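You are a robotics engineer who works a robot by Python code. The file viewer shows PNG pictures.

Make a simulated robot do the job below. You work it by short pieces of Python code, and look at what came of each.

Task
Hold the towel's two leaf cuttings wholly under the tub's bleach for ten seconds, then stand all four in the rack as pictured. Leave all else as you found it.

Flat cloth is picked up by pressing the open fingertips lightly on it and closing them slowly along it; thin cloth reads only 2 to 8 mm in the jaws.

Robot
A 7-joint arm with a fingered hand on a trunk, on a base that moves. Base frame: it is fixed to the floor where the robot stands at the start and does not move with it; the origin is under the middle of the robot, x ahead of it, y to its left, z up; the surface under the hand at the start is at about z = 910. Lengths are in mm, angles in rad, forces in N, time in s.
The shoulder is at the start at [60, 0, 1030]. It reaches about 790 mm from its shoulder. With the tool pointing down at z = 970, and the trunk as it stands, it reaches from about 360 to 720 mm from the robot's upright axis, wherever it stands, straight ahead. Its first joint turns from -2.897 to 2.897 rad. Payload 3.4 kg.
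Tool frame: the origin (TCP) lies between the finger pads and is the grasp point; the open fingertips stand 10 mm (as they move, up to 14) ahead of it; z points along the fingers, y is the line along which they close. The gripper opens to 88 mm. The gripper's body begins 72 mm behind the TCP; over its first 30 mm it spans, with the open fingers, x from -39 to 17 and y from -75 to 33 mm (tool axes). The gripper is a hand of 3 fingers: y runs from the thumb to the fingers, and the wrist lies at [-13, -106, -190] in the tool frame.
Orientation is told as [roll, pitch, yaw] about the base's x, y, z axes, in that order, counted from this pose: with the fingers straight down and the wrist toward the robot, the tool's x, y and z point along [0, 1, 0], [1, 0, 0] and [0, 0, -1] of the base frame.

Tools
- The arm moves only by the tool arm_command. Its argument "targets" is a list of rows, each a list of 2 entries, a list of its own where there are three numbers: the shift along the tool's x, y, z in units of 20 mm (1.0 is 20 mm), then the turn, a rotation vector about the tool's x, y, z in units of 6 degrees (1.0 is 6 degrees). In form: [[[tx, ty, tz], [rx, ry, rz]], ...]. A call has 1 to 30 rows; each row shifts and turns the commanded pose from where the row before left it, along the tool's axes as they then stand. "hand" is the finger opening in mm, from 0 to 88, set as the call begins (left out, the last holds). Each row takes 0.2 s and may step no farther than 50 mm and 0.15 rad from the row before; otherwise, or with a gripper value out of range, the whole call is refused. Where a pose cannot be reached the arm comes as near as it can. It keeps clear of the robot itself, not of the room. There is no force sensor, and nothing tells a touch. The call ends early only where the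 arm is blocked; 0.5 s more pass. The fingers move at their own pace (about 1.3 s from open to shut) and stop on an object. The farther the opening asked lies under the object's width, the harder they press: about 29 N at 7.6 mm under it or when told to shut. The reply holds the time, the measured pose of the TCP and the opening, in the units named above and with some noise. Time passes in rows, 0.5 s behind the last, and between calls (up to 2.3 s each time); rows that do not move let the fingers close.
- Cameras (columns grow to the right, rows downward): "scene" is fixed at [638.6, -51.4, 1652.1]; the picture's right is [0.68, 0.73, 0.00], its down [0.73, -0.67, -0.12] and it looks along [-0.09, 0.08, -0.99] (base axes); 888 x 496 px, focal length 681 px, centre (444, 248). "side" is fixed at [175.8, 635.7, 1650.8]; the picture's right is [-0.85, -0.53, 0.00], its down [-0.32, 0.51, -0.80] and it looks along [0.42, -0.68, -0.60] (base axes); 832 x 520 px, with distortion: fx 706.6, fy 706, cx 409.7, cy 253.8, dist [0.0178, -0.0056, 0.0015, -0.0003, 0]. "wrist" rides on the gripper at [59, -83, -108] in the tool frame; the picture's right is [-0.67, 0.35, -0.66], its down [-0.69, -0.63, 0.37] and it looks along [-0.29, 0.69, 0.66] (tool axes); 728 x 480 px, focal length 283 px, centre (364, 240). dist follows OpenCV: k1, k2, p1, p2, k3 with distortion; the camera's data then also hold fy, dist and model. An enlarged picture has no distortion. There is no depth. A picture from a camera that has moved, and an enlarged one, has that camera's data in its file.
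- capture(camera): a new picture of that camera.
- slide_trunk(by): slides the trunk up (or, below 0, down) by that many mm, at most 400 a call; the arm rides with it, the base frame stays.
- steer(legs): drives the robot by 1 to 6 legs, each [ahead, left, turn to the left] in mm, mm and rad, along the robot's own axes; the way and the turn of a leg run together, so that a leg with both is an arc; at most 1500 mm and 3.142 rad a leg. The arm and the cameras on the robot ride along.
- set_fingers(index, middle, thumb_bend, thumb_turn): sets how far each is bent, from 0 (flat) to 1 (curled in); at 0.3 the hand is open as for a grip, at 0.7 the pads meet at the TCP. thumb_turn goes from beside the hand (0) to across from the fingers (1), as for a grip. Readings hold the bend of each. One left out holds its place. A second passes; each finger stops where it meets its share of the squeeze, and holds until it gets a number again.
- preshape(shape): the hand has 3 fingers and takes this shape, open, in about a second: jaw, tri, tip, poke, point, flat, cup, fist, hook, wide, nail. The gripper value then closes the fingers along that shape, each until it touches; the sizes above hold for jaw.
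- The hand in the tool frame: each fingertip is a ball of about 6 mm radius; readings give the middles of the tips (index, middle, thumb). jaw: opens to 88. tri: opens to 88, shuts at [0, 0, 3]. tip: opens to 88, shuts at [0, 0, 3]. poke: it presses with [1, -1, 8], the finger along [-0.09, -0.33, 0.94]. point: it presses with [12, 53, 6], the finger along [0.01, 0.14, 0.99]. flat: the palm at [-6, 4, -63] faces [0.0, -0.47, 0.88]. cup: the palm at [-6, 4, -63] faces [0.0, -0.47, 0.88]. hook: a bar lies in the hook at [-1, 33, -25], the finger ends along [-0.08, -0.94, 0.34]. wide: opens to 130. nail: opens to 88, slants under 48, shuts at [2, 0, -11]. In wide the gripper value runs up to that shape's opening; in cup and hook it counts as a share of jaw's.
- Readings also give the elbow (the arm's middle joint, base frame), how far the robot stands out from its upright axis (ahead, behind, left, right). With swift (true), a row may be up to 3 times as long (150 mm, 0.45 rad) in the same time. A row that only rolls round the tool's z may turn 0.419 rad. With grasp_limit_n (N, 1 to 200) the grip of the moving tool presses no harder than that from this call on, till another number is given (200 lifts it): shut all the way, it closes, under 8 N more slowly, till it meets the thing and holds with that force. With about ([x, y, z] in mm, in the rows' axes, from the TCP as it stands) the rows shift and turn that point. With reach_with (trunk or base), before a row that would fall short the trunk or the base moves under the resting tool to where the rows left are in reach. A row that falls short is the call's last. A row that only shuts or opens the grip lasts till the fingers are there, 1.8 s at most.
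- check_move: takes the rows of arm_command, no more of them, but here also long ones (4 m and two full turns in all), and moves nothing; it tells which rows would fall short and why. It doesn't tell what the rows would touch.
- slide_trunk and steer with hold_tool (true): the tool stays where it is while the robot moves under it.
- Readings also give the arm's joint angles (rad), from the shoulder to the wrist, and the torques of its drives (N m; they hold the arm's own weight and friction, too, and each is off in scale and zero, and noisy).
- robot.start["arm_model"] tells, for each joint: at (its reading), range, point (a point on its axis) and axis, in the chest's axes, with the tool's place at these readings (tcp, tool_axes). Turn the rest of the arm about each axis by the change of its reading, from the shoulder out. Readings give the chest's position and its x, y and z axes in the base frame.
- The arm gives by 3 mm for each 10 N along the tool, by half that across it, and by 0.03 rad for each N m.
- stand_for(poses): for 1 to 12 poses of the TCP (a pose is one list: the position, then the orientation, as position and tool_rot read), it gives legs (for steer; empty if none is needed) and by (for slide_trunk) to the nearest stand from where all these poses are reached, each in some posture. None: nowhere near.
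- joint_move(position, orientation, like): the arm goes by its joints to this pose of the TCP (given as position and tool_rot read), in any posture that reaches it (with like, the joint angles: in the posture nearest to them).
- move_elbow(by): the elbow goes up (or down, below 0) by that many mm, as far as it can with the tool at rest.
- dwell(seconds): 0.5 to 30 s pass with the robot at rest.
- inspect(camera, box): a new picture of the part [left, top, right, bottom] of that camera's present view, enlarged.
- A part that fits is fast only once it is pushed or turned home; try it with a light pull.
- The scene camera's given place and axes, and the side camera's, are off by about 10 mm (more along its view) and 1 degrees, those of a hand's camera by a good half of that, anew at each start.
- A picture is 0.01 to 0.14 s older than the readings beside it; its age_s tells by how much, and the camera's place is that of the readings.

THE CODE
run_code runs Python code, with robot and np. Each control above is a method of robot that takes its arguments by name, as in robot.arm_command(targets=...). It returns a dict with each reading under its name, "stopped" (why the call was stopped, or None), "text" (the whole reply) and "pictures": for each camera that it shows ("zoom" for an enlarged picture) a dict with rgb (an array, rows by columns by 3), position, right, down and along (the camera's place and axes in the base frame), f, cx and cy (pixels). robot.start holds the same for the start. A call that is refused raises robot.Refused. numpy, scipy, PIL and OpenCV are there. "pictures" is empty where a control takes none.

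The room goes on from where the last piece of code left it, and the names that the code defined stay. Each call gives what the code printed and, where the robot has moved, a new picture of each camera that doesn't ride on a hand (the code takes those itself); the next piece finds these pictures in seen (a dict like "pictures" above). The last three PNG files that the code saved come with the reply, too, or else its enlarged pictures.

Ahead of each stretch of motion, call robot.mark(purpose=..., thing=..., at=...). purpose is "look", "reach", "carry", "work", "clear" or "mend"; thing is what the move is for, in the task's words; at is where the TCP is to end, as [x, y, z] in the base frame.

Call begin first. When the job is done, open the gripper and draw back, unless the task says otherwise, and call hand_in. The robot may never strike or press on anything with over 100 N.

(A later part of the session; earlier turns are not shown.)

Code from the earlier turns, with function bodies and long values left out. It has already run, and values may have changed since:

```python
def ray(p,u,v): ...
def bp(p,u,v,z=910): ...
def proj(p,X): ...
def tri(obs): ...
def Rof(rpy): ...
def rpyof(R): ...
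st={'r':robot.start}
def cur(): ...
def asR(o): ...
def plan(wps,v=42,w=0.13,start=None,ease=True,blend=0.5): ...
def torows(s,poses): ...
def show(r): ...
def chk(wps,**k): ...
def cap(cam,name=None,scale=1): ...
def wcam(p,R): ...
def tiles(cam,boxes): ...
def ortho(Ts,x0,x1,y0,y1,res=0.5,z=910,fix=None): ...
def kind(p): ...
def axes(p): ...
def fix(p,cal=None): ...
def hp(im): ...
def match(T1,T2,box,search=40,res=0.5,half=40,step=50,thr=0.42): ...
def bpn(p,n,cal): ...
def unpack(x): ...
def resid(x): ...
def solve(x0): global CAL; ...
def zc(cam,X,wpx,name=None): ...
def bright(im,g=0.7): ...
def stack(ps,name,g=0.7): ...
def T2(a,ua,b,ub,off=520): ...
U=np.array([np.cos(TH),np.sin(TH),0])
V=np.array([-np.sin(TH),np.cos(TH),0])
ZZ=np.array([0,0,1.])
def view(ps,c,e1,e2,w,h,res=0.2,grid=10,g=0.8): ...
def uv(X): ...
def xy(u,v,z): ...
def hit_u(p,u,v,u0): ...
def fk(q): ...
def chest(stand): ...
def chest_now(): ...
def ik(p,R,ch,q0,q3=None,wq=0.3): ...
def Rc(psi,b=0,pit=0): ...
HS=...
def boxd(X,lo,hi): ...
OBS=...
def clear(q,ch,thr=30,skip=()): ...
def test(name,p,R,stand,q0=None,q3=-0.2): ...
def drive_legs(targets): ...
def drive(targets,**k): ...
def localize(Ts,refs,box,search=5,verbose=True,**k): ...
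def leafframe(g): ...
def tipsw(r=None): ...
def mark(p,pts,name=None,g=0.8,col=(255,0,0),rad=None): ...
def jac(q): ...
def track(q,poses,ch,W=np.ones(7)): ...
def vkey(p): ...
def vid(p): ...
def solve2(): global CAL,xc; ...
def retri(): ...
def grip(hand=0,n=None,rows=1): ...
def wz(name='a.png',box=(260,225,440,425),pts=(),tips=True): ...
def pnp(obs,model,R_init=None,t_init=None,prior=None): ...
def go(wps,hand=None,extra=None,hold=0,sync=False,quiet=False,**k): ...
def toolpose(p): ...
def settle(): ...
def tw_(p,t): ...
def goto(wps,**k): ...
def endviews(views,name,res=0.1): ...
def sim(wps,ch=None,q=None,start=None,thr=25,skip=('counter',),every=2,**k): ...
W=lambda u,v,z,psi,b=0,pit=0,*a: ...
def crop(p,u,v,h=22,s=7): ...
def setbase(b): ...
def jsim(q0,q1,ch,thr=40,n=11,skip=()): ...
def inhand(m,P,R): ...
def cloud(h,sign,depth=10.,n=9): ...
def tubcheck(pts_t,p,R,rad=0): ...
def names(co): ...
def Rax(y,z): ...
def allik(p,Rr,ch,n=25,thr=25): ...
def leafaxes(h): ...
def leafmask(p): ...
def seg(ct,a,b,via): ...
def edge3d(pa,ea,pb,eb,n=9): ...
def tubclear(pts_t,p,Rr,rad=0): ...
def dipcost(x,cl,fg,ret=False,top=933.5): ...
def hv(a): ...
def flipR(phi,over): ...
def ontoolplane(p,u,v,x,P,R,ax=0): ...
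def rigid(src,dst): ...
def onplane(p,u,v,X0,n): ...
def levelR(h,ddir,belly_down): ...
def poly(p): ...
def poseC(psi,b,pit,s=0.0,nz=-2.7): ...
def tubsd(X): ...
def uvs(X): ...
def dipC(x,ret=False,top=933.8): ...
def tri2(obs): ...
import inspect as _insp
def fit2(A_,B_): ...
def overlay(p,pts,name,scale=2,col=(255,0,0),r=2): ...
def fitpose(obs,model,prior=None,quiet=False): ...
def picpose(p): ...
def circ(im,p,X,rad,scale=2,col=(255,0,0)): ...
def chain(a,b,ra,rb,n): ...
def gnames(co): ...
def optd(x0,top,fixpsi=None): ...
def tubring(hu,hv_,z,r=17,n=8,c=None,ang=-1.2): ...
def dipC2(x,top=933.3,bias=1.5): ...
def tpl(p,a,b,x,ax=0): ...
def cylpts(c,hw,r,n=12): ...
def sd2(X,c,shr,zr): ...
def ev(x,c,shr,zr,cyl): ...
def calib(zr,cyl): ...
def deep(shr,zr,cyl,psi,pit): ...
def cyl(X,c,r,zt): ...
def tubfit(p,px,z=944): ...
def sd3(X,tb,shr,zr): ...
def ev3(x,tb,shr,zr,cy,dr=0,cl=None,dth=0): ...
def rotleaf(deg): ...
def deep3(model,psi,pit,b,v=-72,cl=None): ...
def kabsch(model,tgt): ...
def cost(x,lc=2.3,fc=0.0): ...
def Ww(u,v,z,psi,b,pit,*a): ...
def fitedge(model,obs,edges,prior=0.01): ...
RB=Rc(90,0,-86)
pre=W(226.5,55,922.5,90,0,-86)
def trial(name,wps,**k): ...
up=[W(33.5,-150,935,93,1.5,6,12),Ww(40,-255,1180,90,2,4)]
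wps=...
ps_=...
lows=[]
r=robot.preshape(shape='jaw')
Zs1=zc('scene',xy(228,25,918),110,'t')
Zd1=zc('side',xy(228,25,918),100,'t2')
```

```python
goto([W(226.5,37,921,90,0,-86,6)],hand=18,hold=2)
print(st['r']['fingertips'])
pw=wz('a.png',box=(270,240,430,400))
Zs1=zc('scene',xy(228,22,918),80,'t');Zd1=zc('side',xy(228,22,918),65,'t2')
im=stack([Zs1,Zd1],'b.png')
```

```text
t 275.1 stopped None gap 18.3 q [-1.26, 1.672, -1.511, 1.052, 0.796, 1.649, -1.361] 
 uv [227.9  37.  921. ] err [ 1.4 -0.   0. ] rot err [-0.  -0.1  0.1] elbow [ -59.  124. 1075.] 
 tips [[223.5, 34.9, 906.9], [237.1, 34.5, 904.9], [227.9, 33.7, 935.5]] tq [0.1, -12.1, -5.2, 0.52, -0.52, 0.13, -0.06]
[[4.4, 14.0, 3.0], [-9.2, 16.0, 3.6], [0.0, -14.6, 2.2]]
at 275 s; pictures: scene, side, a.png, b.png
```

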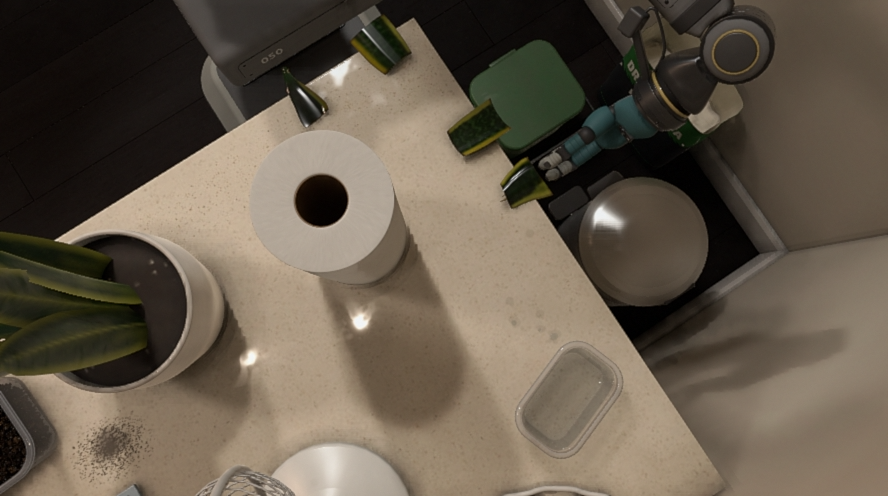

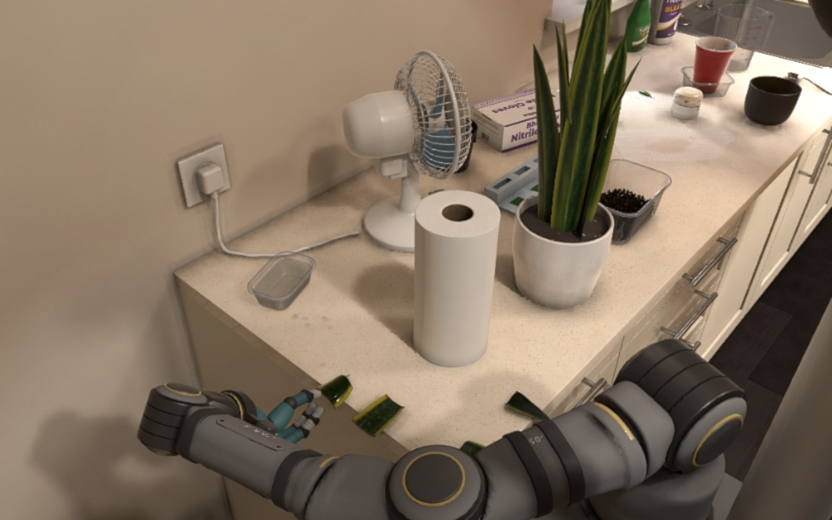

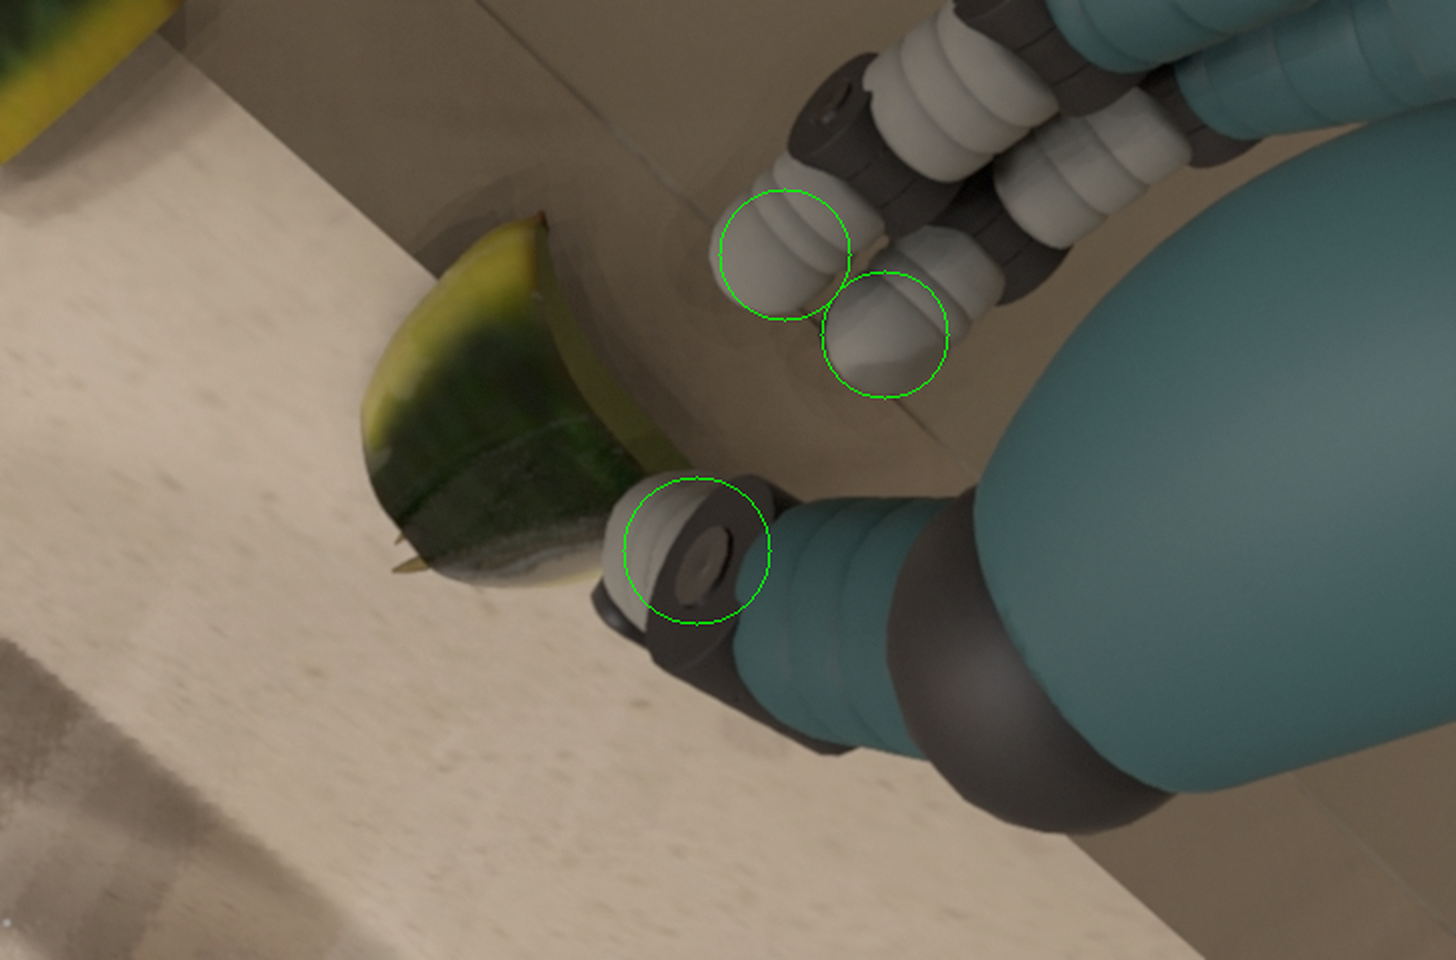

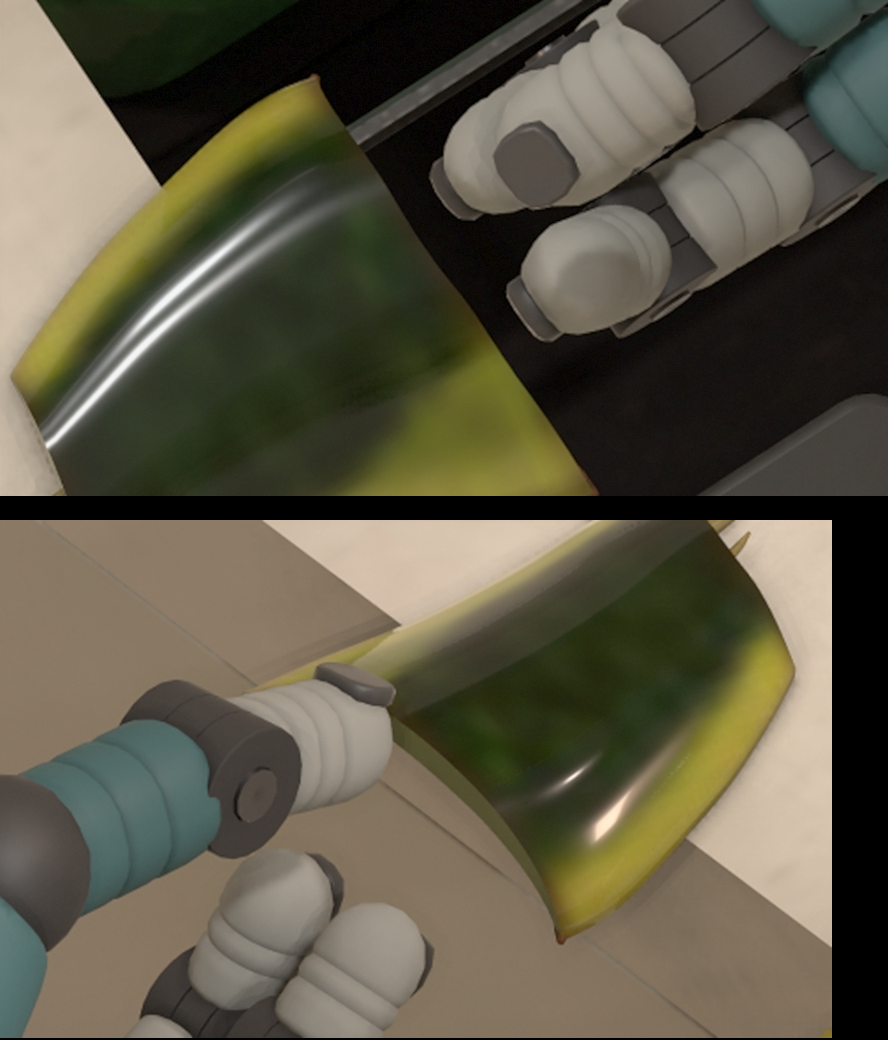

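```python
print('middle',uv(tri2([(Zs1,578,277),(Zd1,284,379)])),'index',uv(tri2([(Zs1,499,155),(Zd1,372,437)])))
print('read',[uv(t) for t in tipsw()])
print('B tr',uv(tri2([(Zs1,317,76),(Zd1,562,422)])))
# the end face: top and bottom line in the side view, on the plane of the end
for v_ in (19.5,):
    print('top',[uv(onplane(Zd1,a,b,xy(0,v_,0),V)).round(1).tolist() for a,b in ((400,198),(450,237),(500,288),(540,350))])
    print('bot',[uv(onplane(Zd1,a,b,xy(0,v_,0),V)).round(1).tolist() for a,b in ((393,222),(440,258),(490,312),(535,372))])
print('end in scene',[uv(bp(fix(Zs1),a,b,z)).round(1).tolist() for a,b,z in ((352,140,917),(385,188,920),(420,250,921),(470,318,920),(520,385,917))])
print('edge',uv(bp(fix(Zs1),160,185,910)),uv(bp(fix(Zs1),40,3,910)))
```

```text
middle [236.3  34.9 904. ] index [221.8  34.8 906.1]
read [array([223.5,  34.9, 906.9]), array([237.1,  34.5, 904.9]), array([227.9,  33.7, 935.5])]
B tr [205.5  22.6 910.8]
top [[232.5, 19.5, 922.5], [224.7, 19.5, 922.3], [217.2, 19.5, 920.1], [211.5, 19.5, 914.8]]
bot [[234.1, 19.5, 917.5], [226.7, 19.5, 917.5], [219.2, 19.5, 914.8], [212.6, 19.5, 910.5]]
end in scene [[213.8, 20.6, 917.0], [220.0, 19.9, 920.0], [227.2, 19.1, 921.0], [235.5, 19.7, 920.0], [243.5, 20.9, 917.0]]
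edge [206.3   3.5 910. ] [184.2   3.6 910. ]
at 275 s; pictures: none, as the robot has not moved
```

```python
goto([W(228.2,15.0,920.4,90,0,-86,7)])
pw=wz('a.png',box=(270,240,430,400))
Zs1=zc('scene',xy(228,10,918),80,'t');Zd1=zc('side',xy(228,10,918),65,'t2')
im=stack([Zs1,Zd1],'b.png')
```

```text
t 276.5 stopped None gap 19.1 q [-1.288, 1.669, -1.499, 1.159, 0.787, 1.588, -1.412] 
 uv [227.5  16.1 920.8] err [-0.7  1.1  0.4] rot err [-0.  -0.1  0. ] elbow [ -63.  124. 1075.] 
 tips [[222.2, 13.6, 906.1], [236.5, 14.0, 905.3], [227.1, 12.7, 936.7]] tq [0.48, -11.91, -5.13, 0.87, -0.6, 0.01, -0.09]
at 276 s; pictures: scene, side, a.png, b.png
```

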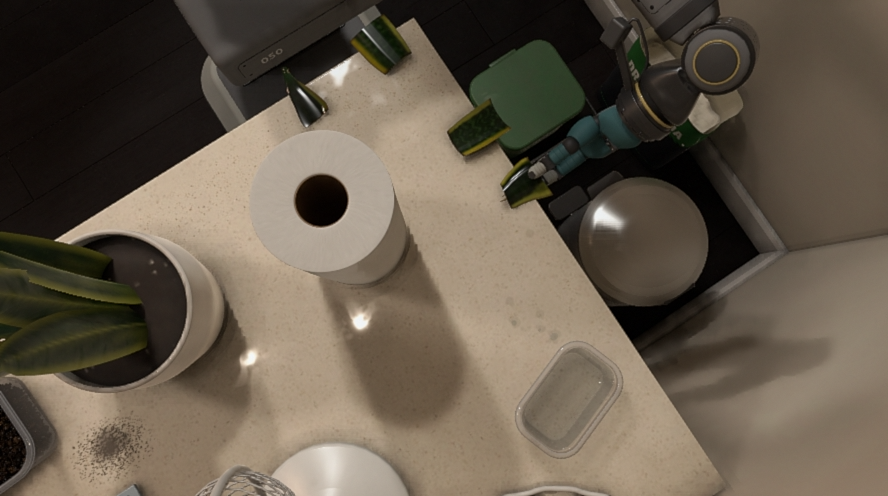

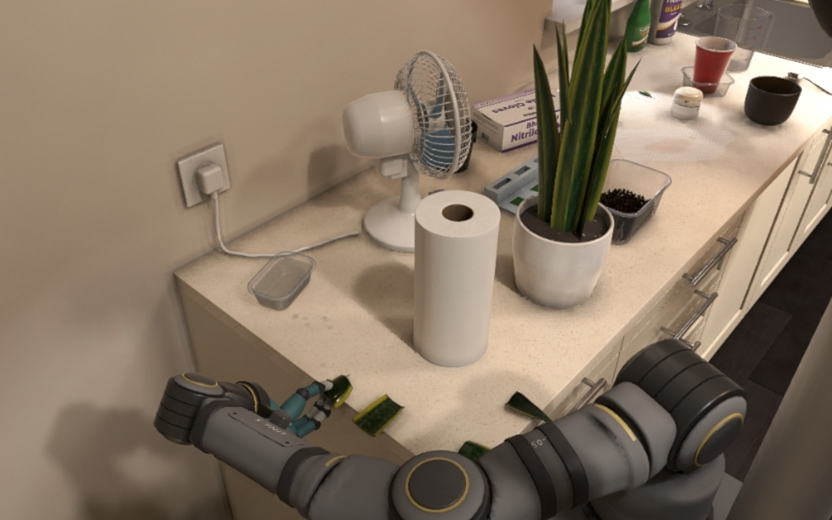

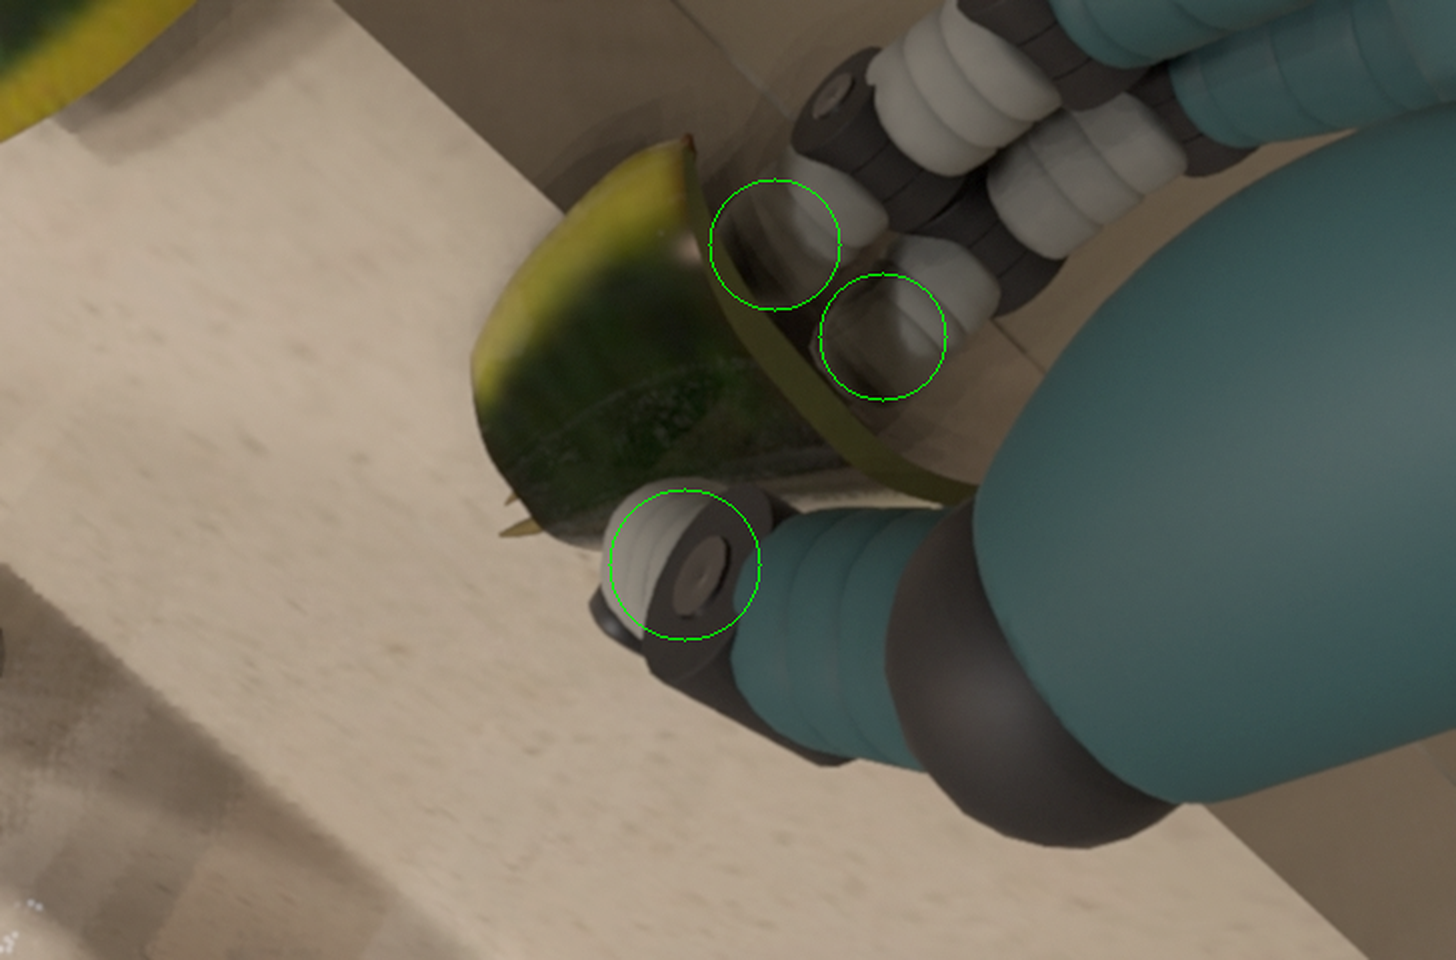

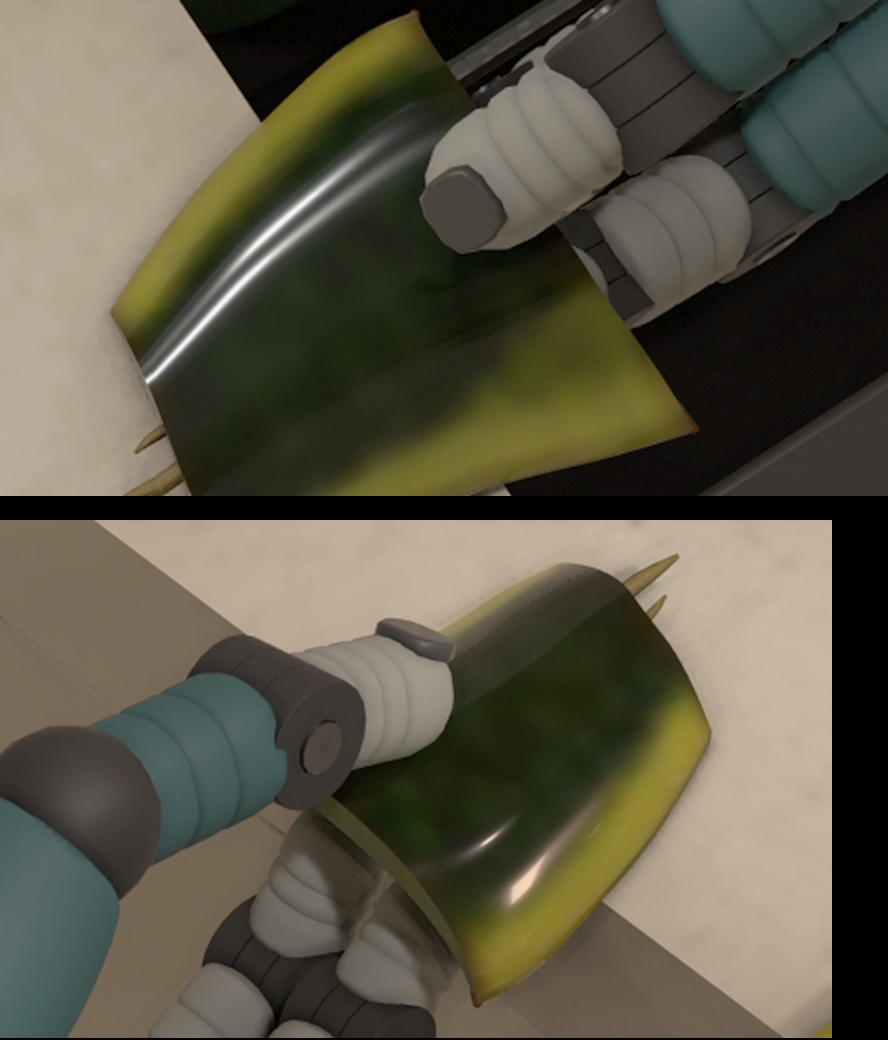

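```python
print('thumb',uv(tri2([(Zs1,482,191),(Zd1,397,180)])),[uv(t) for t in tipsw()])
print('pin',uv(tri2([(Zd1,320,228),(pw,703/2,576/2)])))
```

```text
thumb [226.7  12.5 933.7] [array([222.2,  13.6, 906.1]), array([236.5,  14. , 905.3]), array([227.1,  12.7, 936.7])]
pin [218.   30.2 947.8]
at 276 s; pictures: none, as the robot has not moved
```

```python
r=robot.arm_command(targets=[[[0,0,0.065],[0,0,0]],[[0,0,0],[0,0,0]]]);st['r']=r
r=grip(0,8,2)
print(st['r']['joint torques'])
pw=wz('a.png',box=(270,240,430,400))
Zs1=zc('scene',xy(228,5,918),80,'t');Zd1=zc('side',xy(228,5,918),65,'t2')
im=stack([Zs1,Zd1],'b.png')
```

```text
t 278.3 pos [614.8, 136.1, 919.2] rot [-0.038, 1.499, 1.353] gap 1.8 stopped None 
 q [-1.288, 1.669, -1.497, 1.164, 0.787, 1.583, -1.415] elbow [349.7, 296.5, 1074.9] base [143.3, 92.0, -0.185] trunk [-575.0, 15.0]
[[5.8, 4.4, 2.9], [-10.0, 6.0, 3.1], [0.0, -7.2, 1.4]] [0.7, 0.7, 0.68, 1.0] [array([220.9,  11. , 914.6]), array([236.7,  11. , 913. ]), array([226.7,  11.7, 926.3])]
[0.09, -11.67, -5.41, 0.68, -0.56, 0.13, -0.06]
at 278 s; pictures: scene, side, a.png, b.png
```

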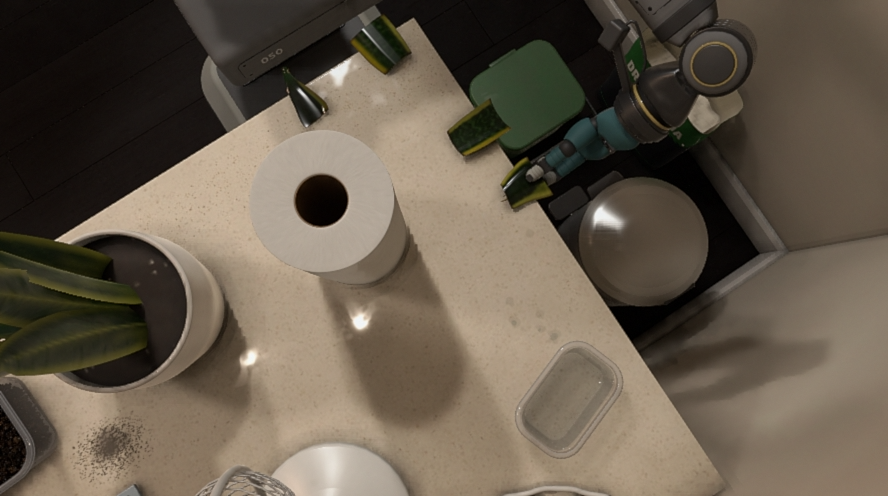

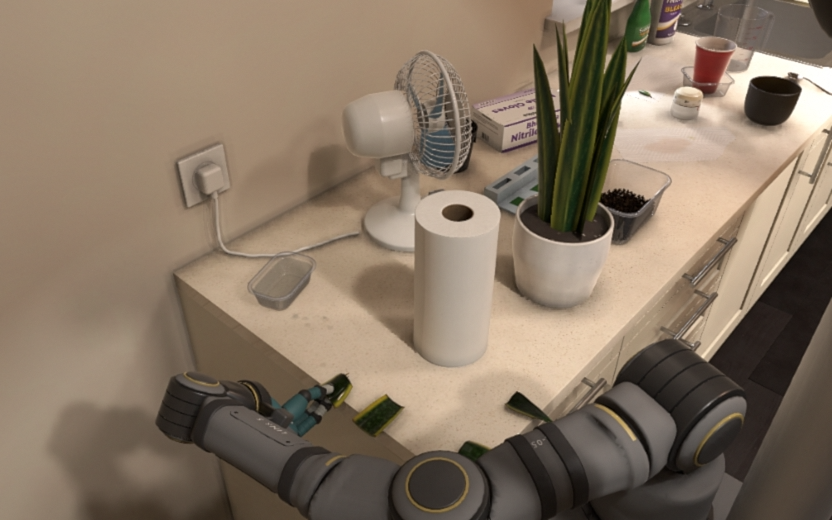

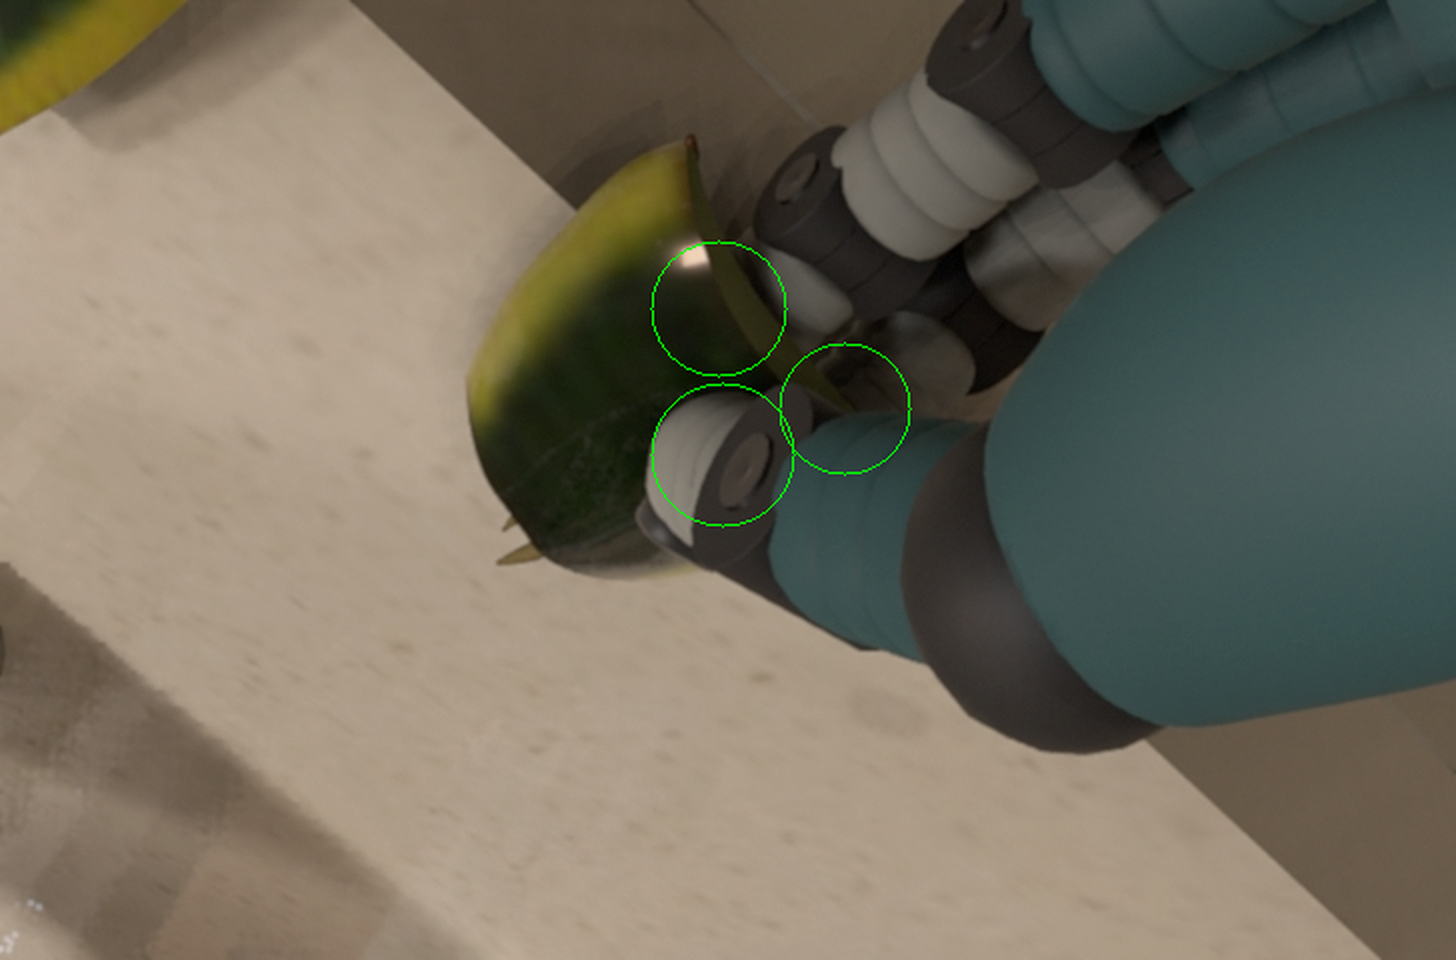

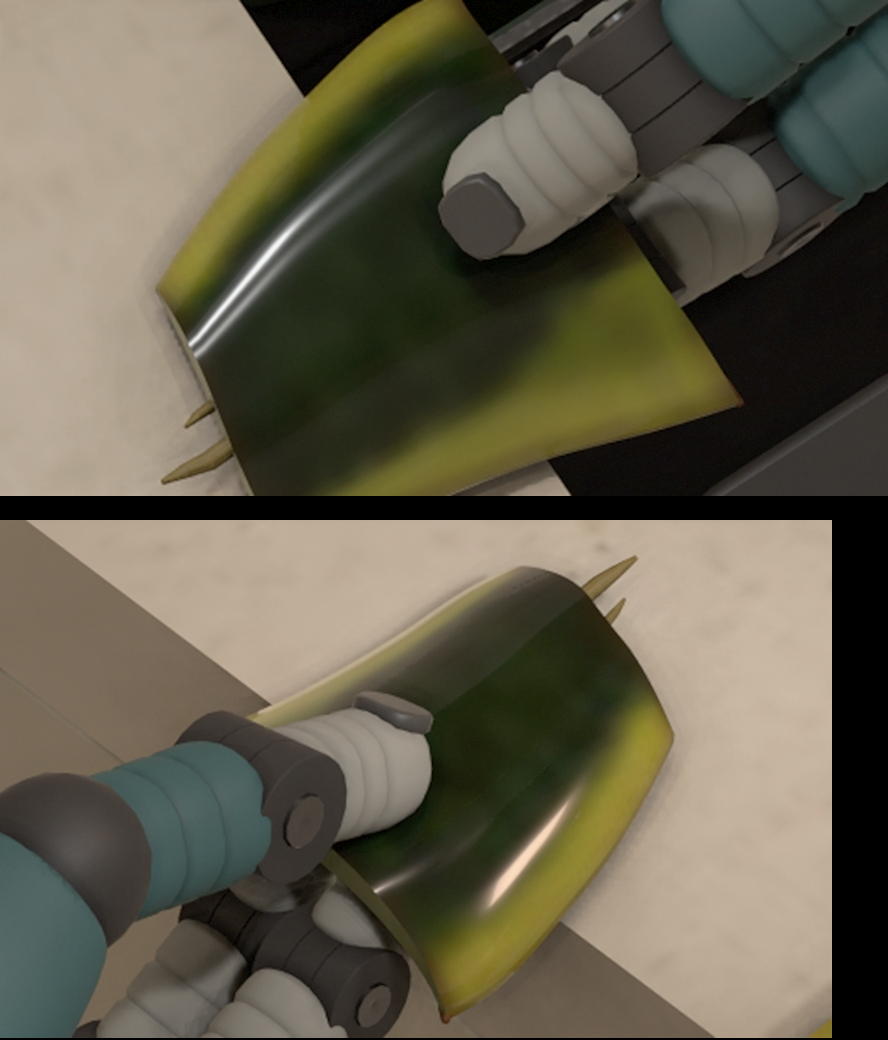

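```python
def leafclear(wps,start=None,L=((0,0,45),(25,0,0),(-25,0,0),(15,8,38),(-15,8,38))):
    out=plan(wps,start=start or settle());ps_=out[0] if isinstance(out[0],list) else out[1]
    worst={}
    for i,w in enumerate(ps_):
        for l in L:
            X=uv(w[0]+w[1]@np.array(l,float))
            for n,f in OBS.items():
                d=f(X)
                if d<40 and (n not in worst or d<worst[n][0]): worst[n]=(round(d),i)
    return worst
wT=[W(227,17,940,90,0,-86,10),Ww(200,150,1190,85,0,-60),Ww(110,30,1265,45,-6,-25),Ww(-25,-100,1300,0,0,0)]
sim(wT,every=3,thr=35);print(leafclear(wT))
print(list(OBS));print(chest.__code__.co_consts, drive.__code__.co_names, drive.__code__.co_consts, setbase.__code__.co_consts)
```

```text
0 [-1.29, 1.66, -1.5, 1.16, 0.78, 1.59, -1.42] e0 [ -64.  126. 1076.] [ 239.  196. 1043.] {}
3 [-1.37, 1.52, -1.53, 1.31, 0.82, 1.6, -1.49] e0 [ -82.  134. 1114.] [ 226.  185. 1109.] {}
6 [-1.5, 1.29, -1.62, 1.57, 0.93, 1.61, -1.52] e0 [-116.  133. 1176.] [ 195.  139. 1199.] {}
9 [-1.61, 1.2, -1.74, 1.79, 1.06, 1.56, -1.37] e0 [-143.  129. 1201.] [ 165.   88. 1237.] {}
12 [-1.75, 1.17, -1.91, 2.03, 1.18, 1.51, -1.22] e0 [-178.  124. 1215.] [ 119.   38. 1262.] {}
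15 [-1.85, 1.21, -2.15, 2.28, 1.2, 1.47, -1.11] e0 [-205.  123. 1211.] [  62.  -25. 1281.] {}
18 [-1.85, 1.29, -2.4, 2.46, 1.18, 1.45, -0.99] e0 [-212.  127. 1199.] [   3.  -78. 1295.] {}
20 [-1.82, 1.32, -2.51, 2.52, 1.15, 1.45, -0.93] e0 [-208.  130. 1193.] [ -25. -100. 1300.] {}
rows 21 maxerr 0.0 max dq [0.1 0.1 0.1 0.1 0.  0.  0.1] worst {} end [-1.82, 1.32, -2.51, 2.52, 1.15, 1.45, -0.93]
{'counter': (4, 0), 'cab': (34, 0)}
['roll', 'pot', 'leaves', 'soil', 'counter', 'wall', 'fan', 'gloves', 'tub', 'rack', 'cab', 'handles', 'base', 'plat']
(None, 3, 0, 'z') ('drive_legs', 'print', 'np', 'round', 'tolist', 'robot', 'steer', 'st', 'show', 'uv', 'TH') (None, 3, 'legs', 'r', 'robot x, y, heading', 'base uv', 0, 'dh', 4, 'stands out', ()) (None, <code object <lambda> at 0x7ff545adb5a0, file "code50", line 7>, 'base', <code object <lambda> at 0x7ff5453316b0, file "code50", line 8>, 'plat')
at 278 s; pictures: none, as the robot has not moved
```

```python
ch=chest_now();q0=np.array(st['r']['joint angles'])
def IK(p,Rr,ch,q,q3=None,wq=1.0):
    o=ik(p,Rr,ch,np.array(q,float),q3=q3,wq=wq);return np.array(o[0] if isinstance(o,tuple) else o)
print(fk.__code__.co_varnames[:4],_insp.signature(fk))
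wl=[W(227,17,945,90,0,-86,10),W(222,25,1000,90,0,-75,30)]
ql=IK(wl[-1][0],wl[-1][1],ch,q0,q3=-1.55,wq=0.3);print(ql.round(2))
tk=Ww(-40,-112,1290,0,0,0);qt=IK(tk[0],tk[1],ch,[0,-0.8,0,2.5,0,-0.1,0],q3=0.0);print(uv(tk[0]),qt.round(2).tolist())
jsim(ql,qt,ch,thr=45,n=11)
```

```text
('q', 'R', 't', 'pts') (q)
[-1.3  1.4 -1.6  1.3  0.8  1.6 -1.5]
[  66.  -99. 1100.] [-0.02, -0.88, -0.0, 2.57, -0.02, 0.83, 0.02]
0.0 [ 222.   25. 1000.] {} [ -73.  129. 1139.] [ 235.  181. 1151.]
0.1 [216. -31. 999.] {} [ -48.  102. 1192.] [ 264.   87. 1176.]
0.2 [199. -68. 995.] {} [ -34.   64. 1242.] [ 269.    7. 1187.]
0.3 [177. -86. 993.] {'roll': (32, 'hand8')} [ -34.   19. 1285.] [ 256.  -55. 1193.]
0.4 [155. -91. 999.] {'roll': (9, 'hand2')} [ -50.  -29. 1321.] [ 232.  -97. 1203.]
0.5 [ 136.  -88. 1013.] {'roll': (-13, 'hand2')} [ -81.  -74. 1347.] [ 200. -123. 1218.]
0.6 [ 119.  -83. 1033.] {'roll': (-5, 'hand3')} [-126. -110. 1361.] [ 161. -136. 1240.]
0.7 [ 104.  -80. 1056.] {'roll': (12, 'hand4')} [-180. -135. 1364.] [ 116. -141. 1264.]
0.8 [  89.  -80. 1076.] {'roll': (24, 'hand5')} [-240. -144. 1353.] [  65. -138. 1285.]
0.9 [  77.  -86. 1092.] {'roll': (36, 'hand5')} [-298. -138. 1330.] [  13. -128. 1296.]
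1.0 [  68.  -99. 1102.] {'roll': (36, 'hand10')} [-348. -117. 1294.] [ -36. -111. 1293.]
at 278 s; pictures: none, as the robot has not moved
```

```python
wl=[W(227,17,945,90,0,-86,10),W(205,35,1040,88,0,-72,34),W(185,45,1100,85,0,-62)]
sim(wl,every=20,thr=35)
ql=IK(wl[-1][0],wl[-1][1],ch,[-1.5,1.3,-1.7,1.4,0.9,1.7,-1.5],q3=-1.7,wq=0.3);print(ql.round(2))
tk=Ww(-45,-75,1285,15,0,0);qt=IK(tk[0],tk[1],ch,[0.2,-0.8,0,2.5,0,0.8,0],q3=0.0);print(uv(tk[0]),qt.round(2).tolist())
jsim(ql,qt,ch,thr=55,n=11)
```

```text
0 [-1.29, 1.66, -1.5, 1.15, 0.78, 1.6, -1.42] e0 [ -62.  125. 1076.] [ 240.  197. 1044.] {}
7 [-1.39, 1.19, -1.7, 1.28, 0.79, 1.83, -1.55] e0 [ -91.  117. 1203.] [ 208.  161. 1283.] {}
rows 8 maxerr 0.0 max dq [0.  0.1 0.  0.1 0.  0.1 0. ] worst {} end [-1.39, 1.19, -1.7, 1.28, 0.79, 1.83, -1.55]
[-1.4  1.2 -1.7  1.3  0.8  1.8 -1.6]
[  54.  -35. 1095.] [-0.24, -0.87, 0.04, 2.57, 0.03, 0.82, -0.01]
0.0 [ 185.   45. 1100.] {} [ -91.  117. 1203.] [ 208.  161. 1283.]
0.1 [ 187.   -7. 1083.] {} [ -72.   85. 1245.] [ 239.   69. 1280.]
0.2 [ 176.  -40. 1064.] {} [ -62.   46. 1282.] [ 246.   -4. 1267.]
0.3 [ 158.  -54. 1050.] {'roll': (54, 'hand8')} [ -64.    2. 1314.] [ 237.  -55. 1253.]
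0.4 [ 139.  -55. 1044.] {'roll': (34, 'hand2')} [ -79.  -42. 1339.] [ 216.  -86. 1245.]
0.5 [ 119.  -48. 1048.] {'roll': (27, 'hand2')} [-106.  -83. 1356.] [ 187. -101. 1248.]
0.6 [ 101.  -38. 1059.] {'roll': (37, 'hand2')} [-143. -119. 1364.] [ 151. -105. 1260.]
0.7 [  84.  -30. 1073.] {} [-189. -145. 1362.] [ 109. -103. 1277.]
0.8 [  70.  -25. 1086.] {} [-240. -160. 1351.] [  60.  -96. 1291.]
0.9 [  61.  -26. 1094.] {} [-292. -163. 1329.] [   9.  -85. 1297.]
1.0 [  57.  -34. 1099.] {} [-340. -153. 1297.] [ -38.  -72. 1291.]
at 278 s; pictures: none, as the robot has not moved
```

```python
robot.mark(purpose='carry',thing='rooted leaf cutting',at=xy(185,35,1100).tolist())
wl=[W(227,15,945,90,0,-86,10),W(205,22,1040,88,0,-72,34),W(185,35,1100,85,0,-60)]
sim(wl,every=20,thr=35)
goto(wl)
print(st['r']['fingertips'])
pw=wz('a.png',box=(270,240,430,400))
Zs1=zc('scene',xy(185,15,1090),100,'t');Zd1=zc('side',xy(185,15,1090),90,'t2')
im=stack([Zs1,Zd1],'b.png')
ql=np.array(st['r']['joint angles']);ch=chest_now()
tk=Ww(-55,-55,1275,25,0,0);qt=IK(tk[0],tk[1],ch,[0.2,-0.8,0,2.5,0,0.8,0],q3=0.0);print(uv(tk[0]),qt.round(2).tolist())
jsim(ql,qt,ch,thr=55,n=11)
```

```text
0 [-1.29, 1.66, -1.5, 1.15, 0.78, 1.6, -1.42] e0 [ -62.  125. 1076.] [ 240.  197. 1043.] {}
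8 [-1.4, 1.17, -1.71, 1.33, 0.8, 1.8, -1.59] e0 [ -94.  115. 1207.] [ 207.  145. 1287.] {}
rows 9 maxerr 0.0 max dq [0.  0.1 0.  0.1 0.  0.1 0. ] worst {} end [-1.4, 1.17, -1.71, 1.33, 0.8, 1.8, -1.59]
t 280.7 stopped None gap 1.2 q [-1.395, 1.176, -1.721, 1.342, 0.803, 1.803, -1.595] 
 uv [ 184.5   32.  1101.9] err [-0.5 -3.   1.9] rot err [ 0.1 -0.  -0.1] elbow [ -95.  116. 1209.] 
 tips [[178.7, 32.2, 1096.6], [194.6, 31.6, 1095.9], [184.0, 26.4, 1108.0]] tq [0.47, -10.44, -4.97, -1.2, -0.26, 0.07, -0.02]
[[5.8, 4.4, 2.9], [-10.1, 5.4, 2.5], [0.0, -8.1, 1.8]]
[  35.6    1.6 1085. ] [-0.41, -0.84, 0.04, 2.57, 0.03, 0.81, -0.02]
0.0 [ 186.   33. 1100.] {} [ -93.  117. 1207.] [ 208.  143. 1287.]
0.1 [ 183.  -11. 1079.] {} [ -76.   87. 1247.] [ 233.   61. 1278.]
0.2 [ 169.  -35. 1057.] {} [ -69.   50. 1283.] [ 239.   -2. 1261.]
0.3 [ 150.  -43. 1042.] {} [ -71.    9. 1314.] [ 229.  -42. 1244.]
0.4 [ 128.  -37. 1036.] {'roll': (47, 'hand2')} [ -84.  -34. 1338.] [ 210.  -64. 1236.]
0.5 [ 107.  -25. 1039.] {'roll': (45, 'hand2')} [-107.  -76. 1355.] [ 182.  -72. 1238.]
0.6 [  87.  -12. 1050.] {} [-141. -113. 1363.] [ 148.  -72. 1250.]
0.7 [  69.   -0. 1064.] {} [-182. -144. 1362.] [ 106.  -68. 1267.]
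0.8 [  54.    7. 1077.] {} [-229. -166. 1352.] [  58.  -63. 1283.]
0.9 [  44.    9. 1086.] {} [-278. -177. 1331.] [   7.  -56. 1291.]
1.0 [  41.    4. 1092.] {} [-326. -178. 1301.] [ -42.  -48. 1287.]
at 281 s; pictures: scene, side, a.png, b.png
```

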